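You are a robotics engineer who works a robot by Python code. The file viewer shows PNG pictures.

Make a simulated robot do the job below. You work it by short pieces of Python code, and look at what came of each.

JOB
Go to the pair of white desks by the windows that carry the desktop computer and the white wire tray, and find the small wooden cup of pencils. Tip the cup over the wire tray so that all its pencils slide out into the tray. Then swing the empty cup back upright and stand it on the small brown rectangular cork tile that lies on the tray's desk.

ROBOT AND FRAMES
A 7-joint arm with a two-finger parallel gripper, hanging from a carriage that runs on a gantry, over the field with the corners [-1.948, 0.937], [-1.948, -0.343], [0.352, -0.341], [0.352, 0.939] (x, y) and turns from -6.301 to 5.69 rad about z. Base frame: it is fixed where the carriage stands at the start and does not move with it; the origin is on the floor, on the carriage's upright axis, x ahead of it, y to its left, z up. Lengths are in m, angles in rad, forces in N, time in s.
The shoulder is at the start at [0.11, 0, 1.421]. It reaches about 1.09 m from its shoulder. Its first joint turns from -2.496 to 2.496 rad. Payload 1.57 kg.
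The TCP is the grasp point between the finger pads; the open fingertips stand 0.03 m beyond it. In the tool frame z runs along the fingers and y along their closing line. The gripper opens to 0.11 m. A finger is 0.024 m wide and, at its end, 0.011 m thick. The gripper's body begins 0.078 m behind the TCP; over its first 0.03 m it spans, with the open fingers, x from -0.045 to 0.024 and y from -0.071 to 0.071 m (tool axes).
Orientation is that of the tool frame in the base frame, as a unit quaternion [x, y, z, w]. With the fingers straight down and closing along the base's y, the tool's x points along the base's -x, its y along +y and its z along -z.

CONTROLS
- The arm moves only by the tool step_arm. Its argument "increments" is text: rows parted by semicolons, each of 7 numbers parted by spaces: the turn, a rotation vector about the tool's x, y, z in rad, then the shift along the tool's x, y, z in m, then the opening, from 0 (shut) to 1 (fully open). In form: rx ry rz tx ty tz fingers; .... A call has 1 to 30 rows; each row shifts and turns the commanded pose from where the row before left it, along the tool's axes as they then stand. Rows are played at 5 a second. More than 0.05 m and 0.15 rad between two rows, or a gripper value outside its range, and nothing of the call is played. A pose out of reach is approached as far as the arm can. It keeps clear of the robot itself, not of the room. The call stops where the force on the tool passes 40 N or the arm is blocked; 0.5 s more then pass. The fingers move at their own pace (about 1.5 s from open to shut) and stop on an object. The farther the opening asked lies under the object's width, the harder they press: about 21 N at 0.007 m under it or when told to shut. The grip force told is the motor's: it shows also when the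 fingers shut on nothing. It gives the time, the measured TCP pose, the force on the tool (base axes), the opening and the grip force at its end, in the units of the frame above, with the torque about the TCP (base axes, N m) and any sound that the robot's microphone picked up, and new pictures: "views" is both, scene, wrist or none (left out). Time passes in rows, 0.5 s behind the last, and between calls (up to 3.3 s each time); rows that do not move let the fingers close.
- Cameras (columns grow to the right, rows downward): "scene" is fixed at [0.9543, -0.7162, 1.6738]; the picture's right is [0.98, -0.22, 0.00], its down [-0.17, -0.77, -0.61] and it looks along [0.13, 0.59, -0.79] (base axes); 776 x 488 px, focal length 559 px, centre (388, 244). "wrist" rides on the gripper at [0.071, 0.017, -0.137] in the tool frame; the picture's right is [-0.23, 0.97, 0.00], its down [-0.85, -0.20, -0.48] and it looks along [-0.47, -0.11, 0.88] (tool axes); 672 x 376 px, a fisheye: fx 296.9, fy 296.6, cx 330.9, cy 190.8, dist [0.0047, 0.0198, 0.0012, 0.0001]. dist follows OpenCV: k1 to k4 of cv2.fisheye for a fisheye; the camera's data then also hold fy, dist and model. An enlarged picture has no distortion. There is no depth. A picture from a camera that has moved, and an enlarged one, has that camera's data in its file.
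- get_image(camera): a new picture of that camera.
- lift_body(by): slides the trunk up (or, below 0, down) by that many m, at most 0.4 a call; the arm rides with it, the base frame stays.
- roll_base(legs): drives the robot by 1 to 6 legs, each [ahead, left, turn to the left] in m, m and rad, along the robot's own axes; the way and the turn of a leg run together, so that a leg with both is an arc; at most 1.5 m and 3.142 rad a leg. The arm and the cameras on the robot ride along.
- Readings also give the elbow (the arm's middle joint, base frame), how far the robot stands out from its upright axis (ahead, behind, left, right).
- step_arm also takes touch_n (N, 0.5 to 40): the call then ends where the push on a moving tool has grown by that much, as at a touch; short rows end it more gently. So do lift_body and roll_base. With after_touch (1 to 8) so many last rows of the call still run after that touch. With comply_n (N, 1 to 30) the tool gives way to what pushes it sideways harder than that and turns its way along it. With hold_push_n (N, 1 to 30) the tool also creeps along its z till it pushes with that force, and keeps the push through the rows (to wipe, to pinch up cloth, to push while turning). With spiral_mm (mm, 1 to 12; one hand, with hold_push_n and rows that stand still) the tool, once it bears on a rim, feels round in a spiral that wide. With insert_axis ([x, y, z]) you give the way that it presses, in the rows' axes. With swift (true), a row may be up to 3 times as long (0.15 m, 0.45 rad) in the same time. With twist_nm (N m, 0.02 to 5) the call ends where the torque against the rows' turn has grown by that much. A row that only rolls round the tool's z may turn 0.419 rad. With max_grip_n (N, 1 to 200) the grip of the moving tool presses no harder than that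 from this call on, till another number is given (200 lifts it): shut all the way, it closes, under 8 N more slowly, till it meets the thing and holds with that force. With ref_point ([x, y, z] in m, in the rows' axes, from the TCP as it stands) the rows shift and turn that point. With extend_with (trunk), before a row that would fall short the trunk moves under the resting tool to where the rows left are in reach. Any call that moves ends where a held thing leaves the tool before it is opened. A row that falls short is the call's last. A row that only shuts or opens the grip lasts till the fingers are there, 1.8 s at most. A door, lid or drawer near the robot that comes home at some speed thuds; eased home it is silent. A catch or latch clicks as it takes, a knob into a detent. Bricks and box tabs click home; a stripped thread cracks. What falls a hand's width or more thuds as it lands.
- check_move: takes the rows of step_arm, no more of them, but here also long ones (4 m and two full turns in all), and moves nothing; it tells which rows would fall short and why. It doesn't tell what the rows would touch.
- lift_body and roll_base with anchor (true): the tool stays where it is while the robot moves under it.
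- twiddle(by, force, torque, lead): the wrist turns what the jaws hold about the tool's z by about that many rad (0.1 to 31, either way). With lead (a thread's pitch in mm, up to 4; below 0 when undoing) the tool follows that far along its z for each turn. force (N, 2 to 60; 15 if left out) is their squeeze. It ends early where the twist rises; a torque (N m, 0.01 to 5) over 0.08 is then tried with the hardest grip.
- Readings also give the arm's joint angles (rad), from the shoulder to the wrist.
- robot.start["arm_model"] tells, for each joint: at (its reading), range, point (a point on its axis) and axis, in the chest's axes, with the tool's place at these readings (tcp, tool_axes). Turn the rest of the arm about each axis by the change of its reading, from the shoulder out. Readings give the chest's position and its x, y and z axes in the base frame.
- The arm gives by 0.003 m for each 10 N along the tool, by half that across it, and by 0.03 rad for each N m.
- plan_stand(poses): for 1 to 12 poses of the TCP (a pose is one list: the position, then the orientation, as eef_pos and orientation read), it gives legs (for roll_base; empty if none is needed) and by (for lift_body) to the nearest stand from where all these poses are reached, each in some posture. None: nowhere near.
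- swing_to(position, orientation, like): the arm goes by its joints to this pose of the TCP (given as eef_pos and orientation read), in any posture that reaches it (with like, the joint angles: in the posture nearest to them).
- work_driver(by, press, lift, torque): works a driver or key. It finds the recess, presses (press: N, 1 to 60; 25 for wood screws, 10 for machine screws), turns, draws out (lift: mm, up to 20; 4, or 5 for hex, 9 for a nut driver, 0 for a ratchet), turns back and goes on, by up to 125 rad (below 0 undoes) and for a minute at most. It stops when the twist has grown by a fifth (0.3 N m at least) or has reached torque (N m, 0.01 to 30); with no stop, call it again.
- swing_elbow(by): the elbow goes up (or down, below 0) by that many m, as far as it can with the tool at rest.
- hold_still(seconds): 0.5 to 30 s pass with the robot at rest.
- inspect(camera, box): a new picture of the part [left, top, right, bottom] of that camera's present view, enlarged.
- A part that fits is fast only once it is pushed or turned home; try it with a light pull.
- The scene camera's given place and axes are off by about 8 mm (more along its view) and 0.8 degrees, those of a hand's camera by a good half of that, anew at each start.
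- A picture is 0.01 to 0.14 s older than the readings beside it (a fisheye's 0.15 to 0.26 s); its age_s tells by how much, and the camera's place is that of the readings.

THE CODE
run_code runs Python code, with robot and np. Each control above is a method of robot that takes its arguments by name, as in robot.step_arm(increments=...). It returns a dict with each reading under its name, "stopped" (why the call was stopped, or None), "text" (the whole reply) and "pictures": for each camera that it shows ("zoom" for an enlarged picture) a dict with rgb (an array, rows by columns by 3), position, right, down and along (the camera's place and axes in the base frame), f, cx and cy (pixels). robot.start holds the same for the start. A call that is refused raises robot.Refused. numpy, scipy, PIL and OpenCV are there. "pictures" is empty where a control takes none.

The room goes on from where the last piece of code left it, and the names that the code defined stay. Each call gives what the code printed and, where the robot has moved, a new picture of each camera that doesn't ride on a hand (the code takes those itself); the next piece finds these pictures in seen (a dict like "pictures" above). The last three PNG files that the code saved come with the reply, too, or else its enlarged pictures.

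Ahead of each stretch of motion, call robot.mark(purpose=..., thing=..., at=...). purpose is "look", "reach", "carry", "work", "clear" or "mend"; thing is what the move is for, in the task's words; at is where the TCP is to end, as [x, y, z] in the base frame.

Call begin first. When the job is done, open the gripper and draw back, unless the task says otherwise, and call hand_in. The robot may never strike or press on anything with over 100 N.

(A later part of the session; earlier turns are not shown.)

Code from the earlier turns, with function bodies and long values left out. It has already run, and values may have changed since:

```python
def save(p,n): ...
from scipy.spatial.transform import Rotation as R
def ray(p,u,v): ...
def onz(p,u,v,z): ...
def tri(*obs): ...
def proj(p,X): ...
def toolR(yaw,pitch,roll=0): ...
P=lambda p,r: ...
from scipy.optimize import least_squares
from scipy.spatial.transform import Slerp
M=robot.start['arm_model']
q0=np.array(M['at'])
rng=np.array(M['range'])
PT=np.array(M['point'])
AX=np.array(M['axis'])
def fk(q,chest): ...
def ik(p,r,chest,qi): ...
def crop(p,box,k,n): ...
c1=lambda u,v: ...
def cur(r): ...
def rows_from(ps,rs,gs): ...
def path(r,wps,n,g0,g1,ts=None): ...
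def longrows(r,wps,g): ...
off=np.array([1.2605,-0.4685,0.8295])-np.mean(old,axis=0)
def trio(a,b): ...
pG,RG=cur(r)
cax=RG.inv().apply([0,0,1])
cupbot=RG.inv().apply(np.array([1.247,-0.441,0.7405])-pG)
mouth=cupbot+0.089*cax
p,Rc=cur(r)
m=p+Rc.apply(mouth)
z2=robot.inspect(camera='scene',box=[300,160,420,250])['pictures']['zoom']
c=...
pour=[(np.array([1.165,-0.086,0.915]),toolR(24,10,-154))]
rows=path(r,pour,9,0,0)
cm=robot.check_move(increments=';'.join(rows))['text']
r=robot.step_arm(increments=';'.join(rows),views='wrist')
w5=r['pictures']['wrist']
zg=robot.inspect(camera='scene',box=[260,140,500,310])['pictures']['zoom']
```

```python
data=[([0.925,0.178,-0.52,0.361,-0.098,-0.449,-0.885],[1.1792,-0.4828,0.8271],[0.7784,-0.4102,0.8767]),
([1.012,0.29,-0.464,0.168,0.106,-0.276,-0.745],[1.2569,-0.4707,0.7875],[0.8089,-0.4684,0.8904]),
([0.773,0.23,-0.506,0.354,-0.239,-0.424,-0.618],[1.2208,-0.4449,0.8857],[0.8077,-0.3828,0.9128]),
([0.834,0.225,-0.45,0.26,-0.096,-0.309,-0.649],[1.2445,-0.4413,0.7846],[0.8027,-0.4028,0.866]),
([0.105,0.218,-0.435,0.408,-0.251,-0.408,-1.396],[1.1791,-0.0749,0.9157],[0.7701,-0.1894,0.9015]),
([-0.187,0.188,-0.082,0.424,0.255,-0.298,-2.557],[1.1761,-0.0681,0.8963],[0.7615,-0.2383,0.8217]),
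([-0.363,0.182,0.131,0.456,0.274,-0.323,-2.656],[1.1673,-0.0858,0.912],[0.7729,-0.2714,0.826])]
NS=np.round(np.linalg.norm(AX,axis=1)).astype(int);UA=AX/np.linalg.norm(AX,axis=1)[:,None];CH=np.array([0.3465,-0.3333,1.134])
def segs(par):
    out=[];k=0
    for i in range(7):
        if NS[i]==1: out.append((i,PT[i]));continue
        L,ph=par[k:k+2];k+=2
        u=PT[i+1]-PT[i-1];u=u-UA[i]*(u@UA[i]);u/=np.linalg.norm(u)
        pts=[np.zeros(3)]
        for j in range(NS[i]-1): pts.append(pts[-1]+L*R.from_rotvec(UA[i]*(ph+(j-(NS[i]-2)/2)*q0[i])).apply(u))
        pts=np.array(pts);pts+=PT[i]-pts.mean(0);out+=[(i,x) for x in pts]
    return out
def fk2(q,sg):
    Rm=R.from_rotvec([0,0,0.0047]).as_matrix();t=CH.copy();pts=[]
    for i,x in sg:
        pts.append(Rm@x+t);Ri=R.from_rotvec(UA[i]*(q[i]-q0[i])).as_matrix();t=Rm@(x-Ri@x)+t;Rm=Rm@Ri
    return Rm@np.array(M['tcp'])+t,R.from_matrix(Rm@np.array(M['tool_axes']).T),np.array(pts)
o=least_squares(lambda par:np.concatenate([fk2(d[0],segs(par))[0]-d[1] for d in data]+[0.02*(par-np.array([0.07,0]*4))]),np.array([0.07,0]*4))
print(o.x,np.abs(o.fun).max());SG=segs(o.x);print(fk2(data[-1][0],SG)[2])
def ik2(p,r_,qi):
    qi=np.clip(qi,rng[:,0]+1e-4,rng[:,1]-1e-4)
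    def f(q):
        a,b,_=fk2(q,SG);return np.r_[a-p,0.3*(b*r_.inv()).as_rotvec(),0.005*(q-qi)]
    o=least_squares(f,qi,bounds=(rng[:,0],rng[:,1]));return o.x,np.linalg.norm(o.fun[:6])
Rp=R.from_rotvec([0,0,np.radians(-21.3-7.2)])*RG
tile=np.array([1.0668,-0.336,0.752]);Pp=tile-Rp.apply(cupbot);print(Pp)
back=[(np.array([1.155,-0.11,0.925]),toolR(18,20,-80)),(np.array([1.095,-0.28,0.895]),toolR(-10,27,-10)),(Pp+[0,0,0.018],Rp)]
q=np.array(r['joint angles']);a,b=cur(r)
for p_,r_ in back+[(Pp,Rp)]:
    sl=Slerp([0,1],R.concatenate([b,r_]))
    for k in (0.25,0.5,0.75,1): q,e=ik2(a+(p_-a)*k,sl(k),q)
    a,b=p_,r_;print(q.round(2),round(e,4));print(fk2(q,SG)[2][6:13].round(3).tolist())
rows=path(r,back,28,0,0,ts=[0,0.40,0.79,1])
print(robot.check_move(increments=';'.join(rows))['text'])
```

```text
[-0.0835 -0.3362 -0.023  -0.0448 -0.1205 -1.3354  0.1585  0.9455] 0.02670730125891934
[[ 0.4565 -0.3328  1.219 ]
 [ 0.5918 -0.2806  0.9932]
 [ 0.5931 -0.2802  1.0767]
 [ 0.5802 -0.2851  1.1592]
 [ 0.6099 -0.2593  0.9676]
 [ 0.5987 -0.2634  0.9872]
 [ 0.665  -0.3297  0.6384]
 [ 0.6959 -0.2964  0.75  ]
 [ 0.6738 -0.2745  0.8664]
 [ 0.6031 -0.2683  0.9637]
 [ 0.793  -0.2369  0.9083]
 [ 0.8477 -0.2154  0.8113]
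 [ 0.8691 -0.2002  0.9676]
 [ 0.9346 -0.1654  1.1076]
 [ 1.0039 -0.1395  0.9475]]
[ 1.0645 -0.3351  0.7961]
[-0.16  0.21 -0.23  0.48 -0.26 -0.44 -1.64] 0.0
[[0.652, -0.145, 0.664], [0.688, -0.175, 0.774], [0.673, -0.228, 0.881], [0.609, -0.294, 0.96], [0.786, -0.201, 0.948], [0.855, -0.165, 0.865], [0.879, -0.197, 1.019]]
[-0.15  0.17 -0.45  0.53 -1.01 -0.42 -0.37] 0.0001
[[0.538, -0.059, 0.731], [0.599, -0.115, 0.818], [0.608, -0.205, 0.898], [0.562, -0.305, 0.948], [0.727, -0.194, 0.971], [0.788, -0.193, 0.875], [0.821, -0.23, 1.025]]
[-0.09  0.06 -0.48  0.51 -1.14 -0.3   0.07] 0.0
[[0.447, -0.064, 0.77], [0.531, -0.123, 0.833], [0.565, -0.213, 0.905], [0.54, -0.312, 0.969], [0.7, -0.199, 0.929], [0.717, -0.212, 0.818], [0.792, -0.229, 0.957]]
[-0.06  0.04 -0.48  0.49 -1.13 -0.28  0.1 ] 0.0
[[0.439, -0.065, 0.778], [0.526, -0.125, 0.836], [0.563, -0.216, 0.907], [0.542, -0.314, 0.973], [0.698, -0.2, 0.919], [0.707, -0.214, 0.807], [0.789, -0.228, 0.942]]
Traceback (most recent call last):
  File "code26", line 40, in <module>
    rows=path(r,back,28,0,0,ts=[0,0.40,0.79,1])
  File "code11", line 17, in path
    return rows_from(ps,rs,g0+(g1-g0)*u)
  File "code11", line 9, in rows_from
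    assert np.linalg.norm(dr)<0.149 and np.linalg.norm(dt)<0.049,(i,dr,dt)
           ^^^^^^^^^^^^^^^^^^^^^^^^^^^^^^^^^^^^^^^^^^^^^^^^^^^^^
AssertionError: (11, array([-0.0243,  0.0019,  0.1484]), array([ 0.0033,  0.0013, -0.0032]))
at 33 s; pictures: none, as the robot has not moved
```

```python
def segs(par):
    out=[];k=0
    for i in range(7):
        if NS[i]==1: out.append((i,PT[i]));continue
        L,ph=par[k:k+2];k+=2
        u=PT[i]-PT[i-1];u=u-UA[i]*(u@UA[i]);u/=np.linalg.norm(u)
        pts=[np.zeros(3)]
        for j in range(NS[i]-1): pts.append(pts[-1]+L*R.from_rotvec(UA[i]*(ph+(j-(NS[i]-2)/2)*q0[i])).apply(u))
        pts=np.array(pts);pts+=PT[i]-pts[-1];out+=[(i,x) for x in pts]
    return out
o=least_squares(lambda par:np.concatenate([np.r_[fk2(d[0],segs(par))[0]-d[1],fk2(d[0],segs(par))[2][9]-d[2]] for d in data]+[0.002*(par-np.array([0.07,0]*4))]),np.array([0.07,0]*4))
print(o.x,np.abs(o.fun).max());SG=segs(o.x);print(fk2(data[-1][0],SG)[2])
q=np.array(r['joint angles']);a,b=cur(r)
for p_,r_ in back+[(Pp,Rp),(Pp-0.08*Rp.apply([0,0,1])+[0,0,0.03],Rp)]:
    sl=Slerp([0,1],R.concatenate([b,r_]))
    for k in (0.25,0.5,0.75,1): q,e=ik2(a+(p_-a)*k,sl(k),q)
    a,b=p_,r_;print(q.round(2),round(e,4));print(fk2(q,SG)[2][7:14].round(3).tolist())
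```

```text
[ 0.0625  0.3797  0.0685 -0.1124  0.0647  0.0488  0.0644 -0.3061] 0.0035691843706942006
[[ 0.4565 -0.3328  1.219 ]
 [ 0.4594 -0.3317  1.1297]
 [ 0.4706 -0.3273  1.0684]
 [ 0.4921 -0.3191  1.0102]
 [ 0.5233 -0.31    0.9571]
 [ 0.5587 -0.3036  0.8988]
 [ 0.5934 -0.3088  0.8415]
 [ 0.6493 -0.3033  0.8095]
 [ 0.7123 -0.2897  0.8046]
 [ 0.7696 -0.2709  0.8279]
 [ 0.8108 -0.2505  0.8742]
 [ 0.849  -0.2317  0.9144]
 [ 0.9007 -0.2071  0.944 ]
 [ 0.9584 -0.1804  0.954 ]
 [ 1.0123 -0.1563  0.9433]]
[-0.16  0.2  -0.26  0.49 -0.3  -0.44 -1.68] 0.0
[[0.638, -0.222, 0.834], [0.696, -0.195, 0.839], [0.751, -0.183, 0.871], [0.79, -0.189, 0.923], [0.828, -0.193, 0.968], [0.884, -0.19, 0.999], [0.947, -0.178, 1.005]]
[-0.12  0.16 -0.52  0.55 -1.05 -0.41 -0.52] 0.0001
[[0.583, -0.178, 0.861], [0.638, -0.146, 0.875], [0.694, -0.145, 0.907], [0.735, -0.173, 0.949], [0.774, -0.198, 0.985], [0.829, -0.224, 1.005], [0.891, -0.244, 1.001]]
[-0.06  0.08 -0.56  0.54 -1.17 -0.31 -0.16] 0.0
[[0.539, -0.181, 0.847], [0.596, -0.151, 0.849], [0.658, -0.15, 0.867], [0.709, -0.179, 0.895], [0.756, -0.205, 0.919], [0.813, -0.234, 0.929], [0.871, -0.26, 0.92]]
[-0.03  0.07 -0.56  0.53 -1.15 -0.29 -0.14] 0.0
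[[0.534, -0.184, 0.844], [0.591, -0.154, 0.843], [0.654, -0.153, 0.857], [0.707, -0.181, 0.883], [0.755, -0.206, 0.904], [0.813, -0.234, 0.912], [0.871, -0.26, 0.902]]
[-0.44  0.11 -0.53  0.64 -1.32 -0.37 -0.23] 0.0
[[0.502, -0.16, 0.848], [0.552, -0.12, 0.86], [0.609, -0.115, 0.89], [0.653, -0.146, 0.927], [0.693, -0.174, 0.958], [0.747, -0.206, 0.974], [0.804, -0.234, 0.968]]
at 33 s; pictures: none, as the robot has not moved
```

```python
rows=path(r,back,30,0,0,ts=[0,0.42,0.85,1])
cm=robot.check_move(increments=';'.join(rows))['text'];print(cm)
assert 'every row' in cm
robot.mark(purpose='carry',thing='empty cup to the cork tile',at=Pp.tolist())
r=robot.step_arm(increments=';'.join(rows),views='wrist');print(r['text'])
w9=r['pictures']['wrist'];save(w9,'a.png')
zt2=robot.inspect(camera='scene',box=[260,150,490,310])['pictures']['zoom'];save(zt2,'b.png')
zk2=robot.inspect(camera='scene',box=[330,320,490,430])['pictures']['zoom'];save(zk2,'c.png')
```

```text
Traceback (most recent call last):
  File "code28", line 2, in <module>
    rows=path(r,back,30,0,0,ts=[0,0.42,0.85,1])
  File "code11", line 17, in path
    return rows_from(ps,rs,g0+(g1-g0)*u)
  File "code11", line 9, in rows_from
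    assert np.linalg.norm(dr)<0.149 and np.linalg.norm(dt)<0.049,(i,dr,dt)
           ^^^^^^^^^^^^^^^^^^^^^^^^^^^^^^^^^^^^^^^^^^^^^^^^^^^^^
AssertionError: (15, array([0.0259, 0.0448, 0.1429]), array([ 0.0099,  0.0002, -0.0059]))
at 33 s; pictures: none, as the robot has not moved
```

```python
Rs_=[cur(r)[1]]+[w[1] for w in back];an=np.array([(Rs_[i].inv()*Rs_[i+1]).magnitude() for i in range(3)]);an[2]+=0.12
rows=path(r,back,30,0,0,ts=np.r_[0,np.cumsum(an)[:2]/an.sum(),1])
cm=robot.check_move(increments=';'.join(rows))['text'];print(cm)
assert 'every row' in cm
robot.mark(purpose='carry',thing='empty cup to the cork tile',at=Pp.tolist())
r=robot.step_arm(increments=';'.join(rows),views='wrist');print(r['text'])
w9=r['pictures']['wrist'];save(w9,'a.png')
zt2=robot.inspect(camera='scene',box=[260,150,490,310])['pictures']['zoom'];save(zt2,'b.png')
zk2=robot.inspect(camera='scene',box=[330,320,490,430])['pictures']['zoom'];save(zk2,'c.png')
```

```text
every row is in reach
clock: 39.5
eef_pos: [1.064, -0.334, 0.8137]
orientation: [0.156, 0.839, -0.096, 0.512]
force: [0.0, -0.5, -1.3]
torque: [0.02, -0.01, 0.02]
gripper_width: 0.0658
gripper_force: 21.0
joint angles: [-0.105, 0.089, -0.49, 0.545, -1.107, -0.342, -0.113]
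elbow: [0.6575, -0.1568, 0.8504]
joints allow a turn about the tool's z of: [3.142, -4.189]
trunk travel left (down, up): [-0.073, 0.522]
robot x, y, heading: [0.3459, -0.3313, 0.005]
stands out: [0.763, 0.14, 0.252, 0.121]
chest position: [0.3455, -0.3346, 1.135]
chest axes: [[1.0, 0.0047, -0.0001], [-0.0047, 1.0, -0.0001], [0.0001, 0.0001, 1.0]]
at 39 s; pictures: scene, a.png, b.png, c.png
```

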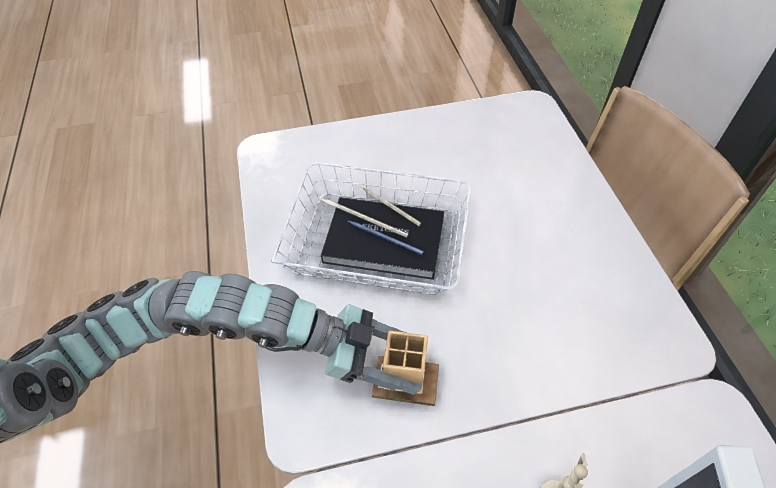

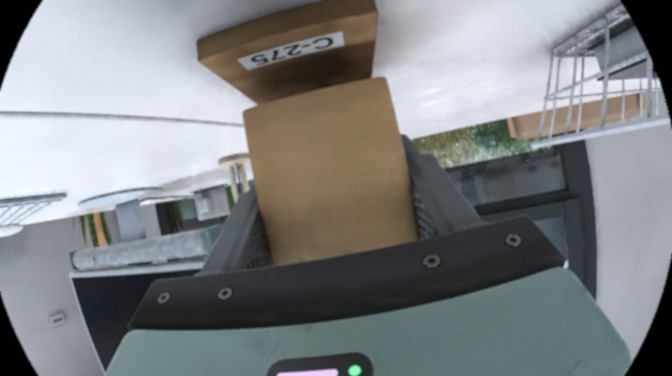

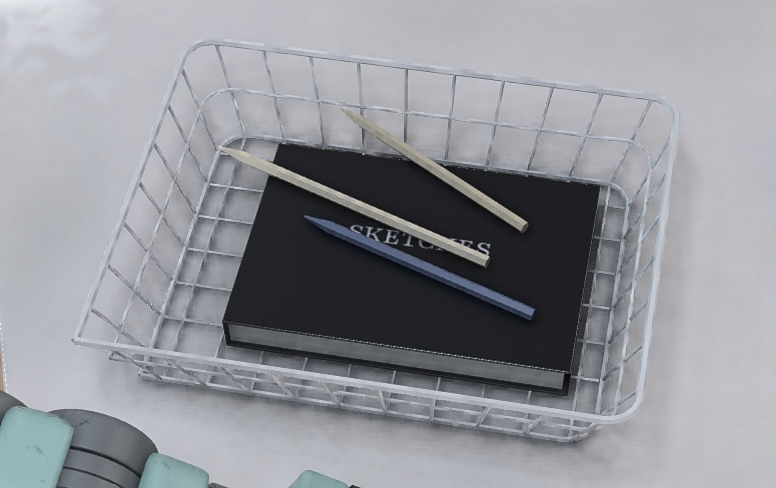

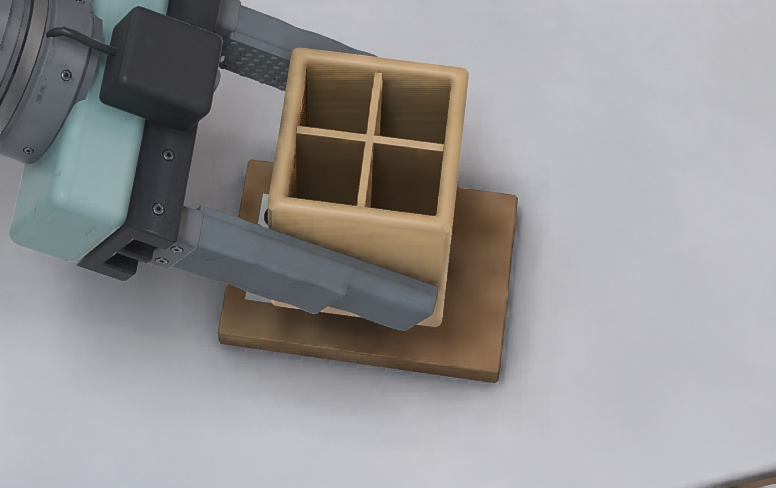

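```python
ux=np.array([np.cos(np.radians(-21.3)),np.sin(np.radians(-21.3)),0]);uy=np.array([-ux[1],ux[0],0])
T=np.array([onz(zk2,*u,0.756) for u in [(248,159),(518,196),(499,373),(219,334)]]);tc=T.mean(0)
f=lambda x,c:np.round([(x-c)@ux,(x-c)@uy],4)
print([f(x,tc) for x in T])
print('bottom',[f(onz(zk2,*u,0.756+0.018),tc) for u in [(270,307),(442,328)]])
print('top',[f(onz(zk2,*u,0.756+0.018+0.088),tc) for u in [(292,46),(470,68),(451,228),(268,205)]])
p,Rc=cur(r)
print('wrist tile',[f(onz(w9,*u,0.752),p) for u in [(197,60),(378,10)]],'cup',[f(onz(w9,*u,0.7696),p) for u in [(243,110),(387,76)]])
```

```text
[array([-0.0548,  0.0371]), array([0.0546, 0.0373]), array([ 0.0543, -0.0368]), array([-0.0541, -0.0375])]
bottom [array([-0.035 , -0.0312]), array([ 0.0307, -0.0298])]
top [array([-0.0363,  0.0332]), array([0.0295, 0.034 ]), array([ 0.0296, -0.0297]), array([-0.0353, -0.0307])]
wrist tile [array([-0.0561, -0.0377]), array([-0.0562,  0.0346])] cup [array([-0.0292, -0.0309]), array([-0.0289,  0.0356])]
at 39 s; pictures: none, as the robot has not moved
```

```python
tg=p+0.002*ux-0.002*uy
ps=[p]+[np.r_[p[:2]+(tg[:2]-p[:2])*k,z_] for k,z_ in [(0.5,0.809),(1,0.804),(1,0.800),(1,0.798),(1,0.7965),(1,0.795),(1,0.7935),(1,0.792),(1,0.7905)]]
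rows=rows_from(ps,[Rc]+[Rp]*9,[0]*10)
r=robot.step_arm(increments=';'.join(rows),views='wrist',touch_n=3);print(r['text'])
save(r['pictures']['wrist'],'a.png')
zk2=robot.inspect(camera='scene',box=[330,320,490,430])['pictures']['zoom'];save(zk2,'c.png')
```

```text
clock: 41.5
eef_pos: [1.0656, -0.337, 0.7954]
orientation: [0.157, 0.837, -0.097, 0.516]
force: [-0.4, -0.7, 1.1]
torque: [0.04, 0.1, 0.02]
gripper_width: 0.0658
gripper_force: 21.0
joint angles: [-0.072, 0.075, -0.492, 0.534, -1.082, -0.323, -0.094]
elbow: [0.6553, -0.1608, 0.8386]
joints allow a turn about the tool's z of: [3.142, -4.189]
trunk travel left (down, up): [-0.073, 0.522]
robot x, y, heading: [0.3459, -0.3313, 0.005]
stands out: [0.765, 0.14, 0.248, 0.121]
chest position: [0.3456, -0.3345, 1.135]
chest axes: [[1.0, 0.0047, 0.0], [-0.0047, 1.0, 0.0], [0.0, 0.0, 1.0]]
stopped in row 7: the force on the tool changed by as much as was asked; the commanded pose now lies on the row's line, as far along as the tool got
at 41 s; pictures: scene, a.png, c.png
```

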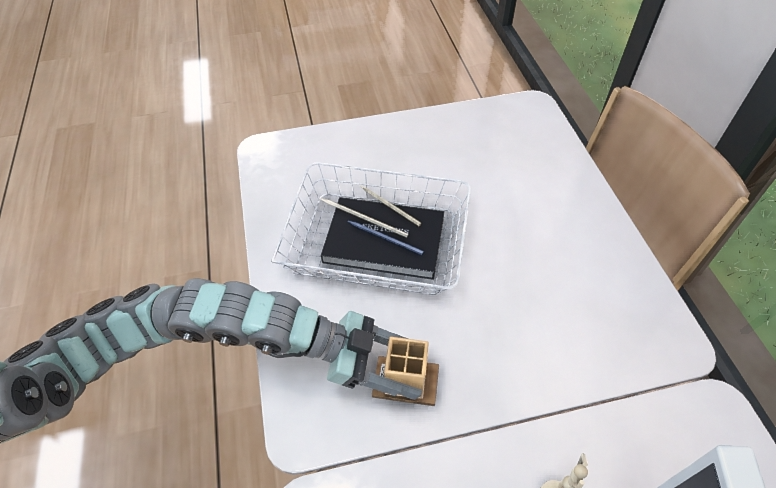

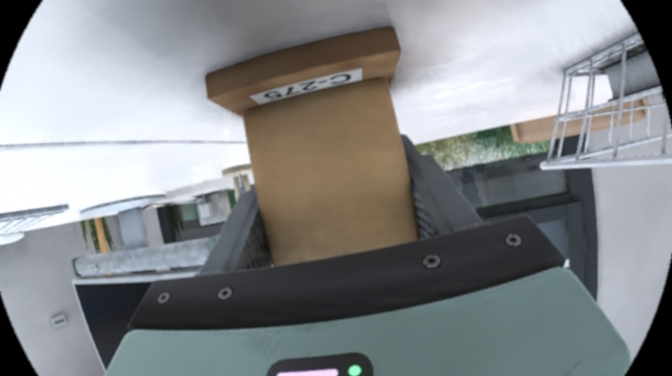

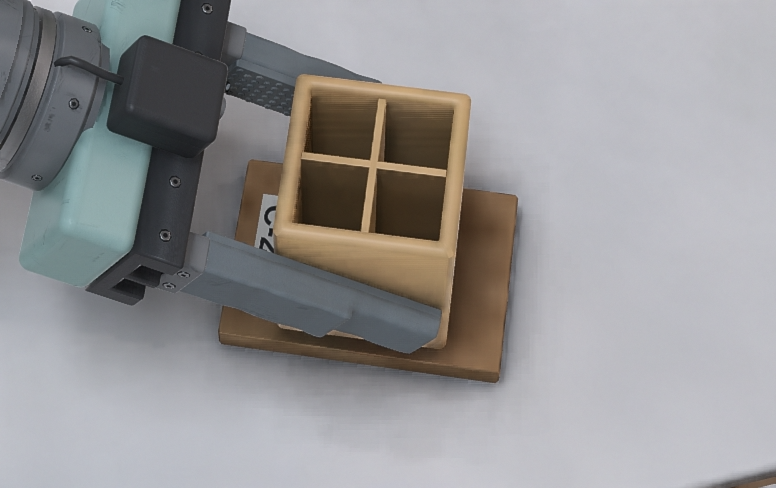

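```python
p,Rc=cur(r)
end=p-0.075*ux+[0,0,0.14]
rows=['0 0 0 0 0 0 0.95']+path(r,[(p-0.04*ux+[0,0,0.05],Rc),(end,Rc)],9,0.95,1,ts=[0,0.42,1])
cm=robot.check_move(increments=';'.join(rows))['text'];print(cm)
assert 'every row' in cm
robot.mark(purpose='clear',thing='empty cup on the cork tile',at=end.tolist())
r=robot.step_arm(increments=';'.join(rows),views='wrist');print(r['text'])
save(r['pictures']['wrist'],'a.png')
zt2=robot.inspect(camera='scene',box=[260,150,490,310])['pictures']['zoom'];save(zt2,'b.png')
zk2=robot.inspect(camera='scene',box=[330,320,490,430])['pictures']['zoom'];save(zk2,'c.png')
```

```text
would fall short: row 9 (row 9: joint 3, 4 at its end (1 is at the shoulder); short by 0.018 m and 0.0 rad; the last pose is in reach with the trunk moved by 0.1 m; with extend_with the robot looks for a place from which the rows are in reach)
Traceback (most recent call last):
  File "code32", line 6, in <module>
    assert 'every row' in cm
           ^^^^^^^^^^^^^^^^^
AssertionError
at 41 s; pictures: scene
```

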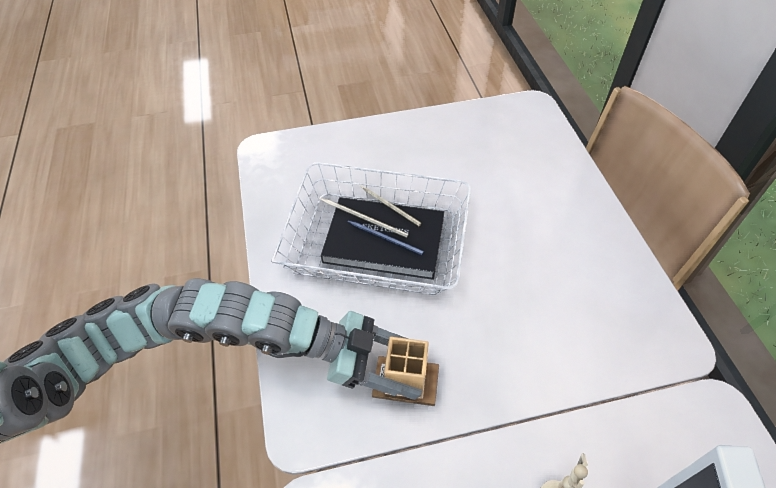

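```python
end=p-0.06*ux+[0,0,0.16]
rows=['0 0 0 0 0 0 0.95']+path(r,[(p-0.04*ux+[0,0,0.055],toolR(-21.3,31)),(end,toolR(-18,50))],10,0.95,1,ts=[0,0.42,1])
cm=robot.check_move(increments=';'.join(rows))['text'];print(cm)
assert 'every row' in cm
robot.mark(purpose='clear',thing='empty cup on the cork tile',at=end.tolist())
r=robot.step_arm(increments=';'.join(rows),views='wrist');print(r['text'])
save(r['pictures']['wrist'],'a.png')
zt2=robot.inspect(camera='scene',box=[260,150,490,310])['pictures']['zoom'];save(zt2,'b.png')
zk2=robot.inspect(camera='scene',box=[330,320,490,430])['pictures']['zoom'];save(zk2,'c.png')
```

```text
every row is in reach
clock: 44.8
eef_pos: [1.0092, -0.3147, 0.9552]
orientation: [0.149, 0.928, -0.054, 0.337]
force: [-0.4, -0.3, -0.5]
torque: [0.01, 0.0, 0.01]
gripper_width: 0.1088
gripper_force: 0.1
joint angles: [-0.161, 0.307, -0.531, 0.564, -1.595, -0.635, -0.417]
elbow: [0.7319, -0.1351, 1.0302]
joints allow a turn about the tool's z of: [3.316, -2.618]
trunk travel left (down, up): [-0.073, 0.522]
robot x, y, heading: [0.3458, -0.3313, 0.005]
stands out: [0.71, 0.14, 0.279, 0.121]
chest position: [0.3454, -0.3345, 1.1345]
chest axes: [[1.0, 0.0047, -0.0001], [-0.0047, 1.0, -0.0001], [0.0001, 0.0001, 1.0]]
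at 45 s; pictures: scene, a.png, b.png, c.png
```

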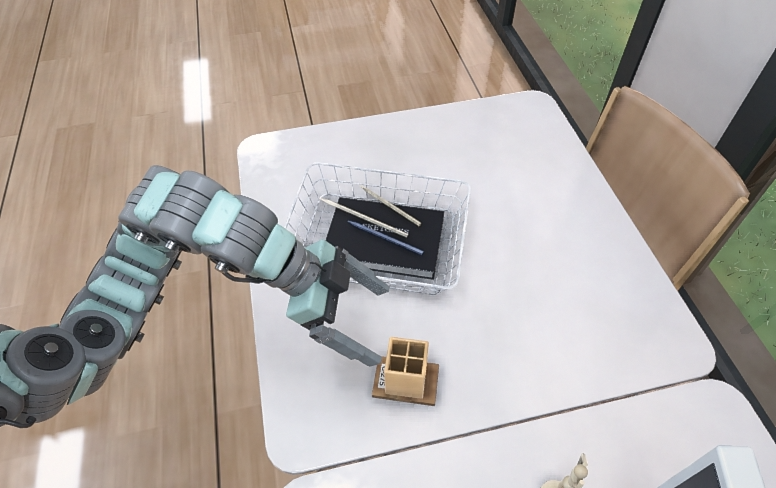

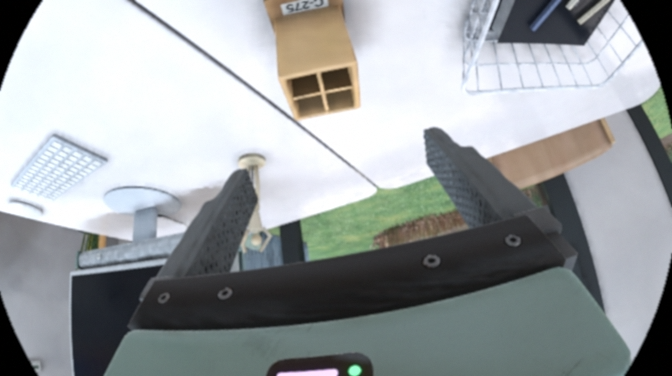

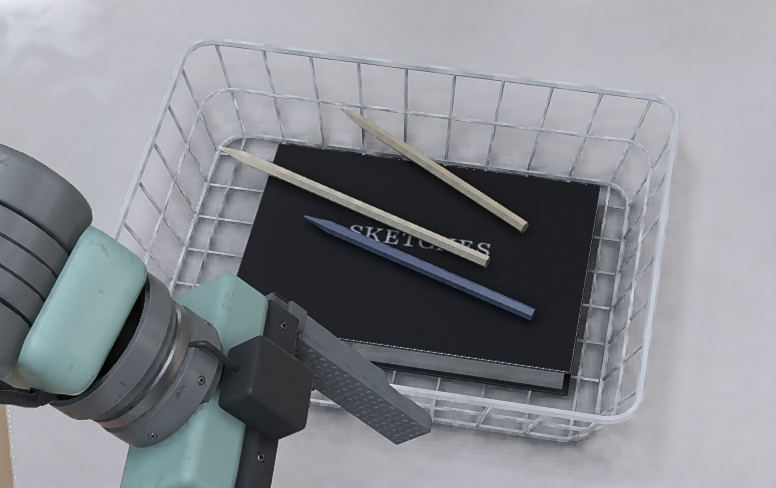

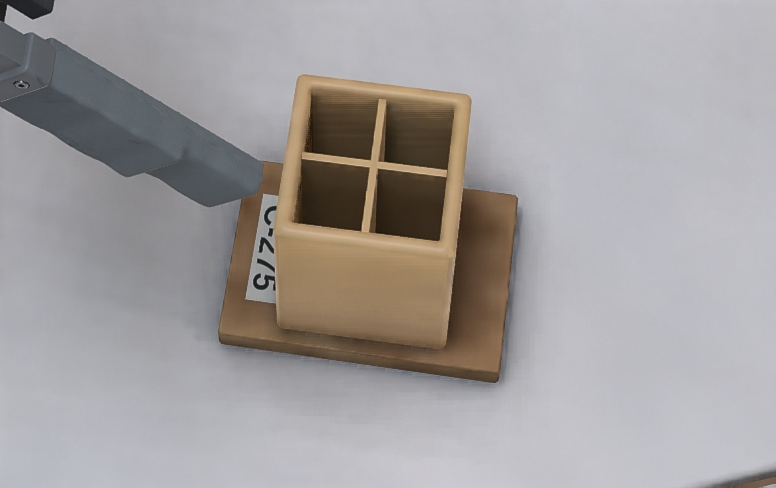

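Request:
hand_in()

```text
Handed in.
```

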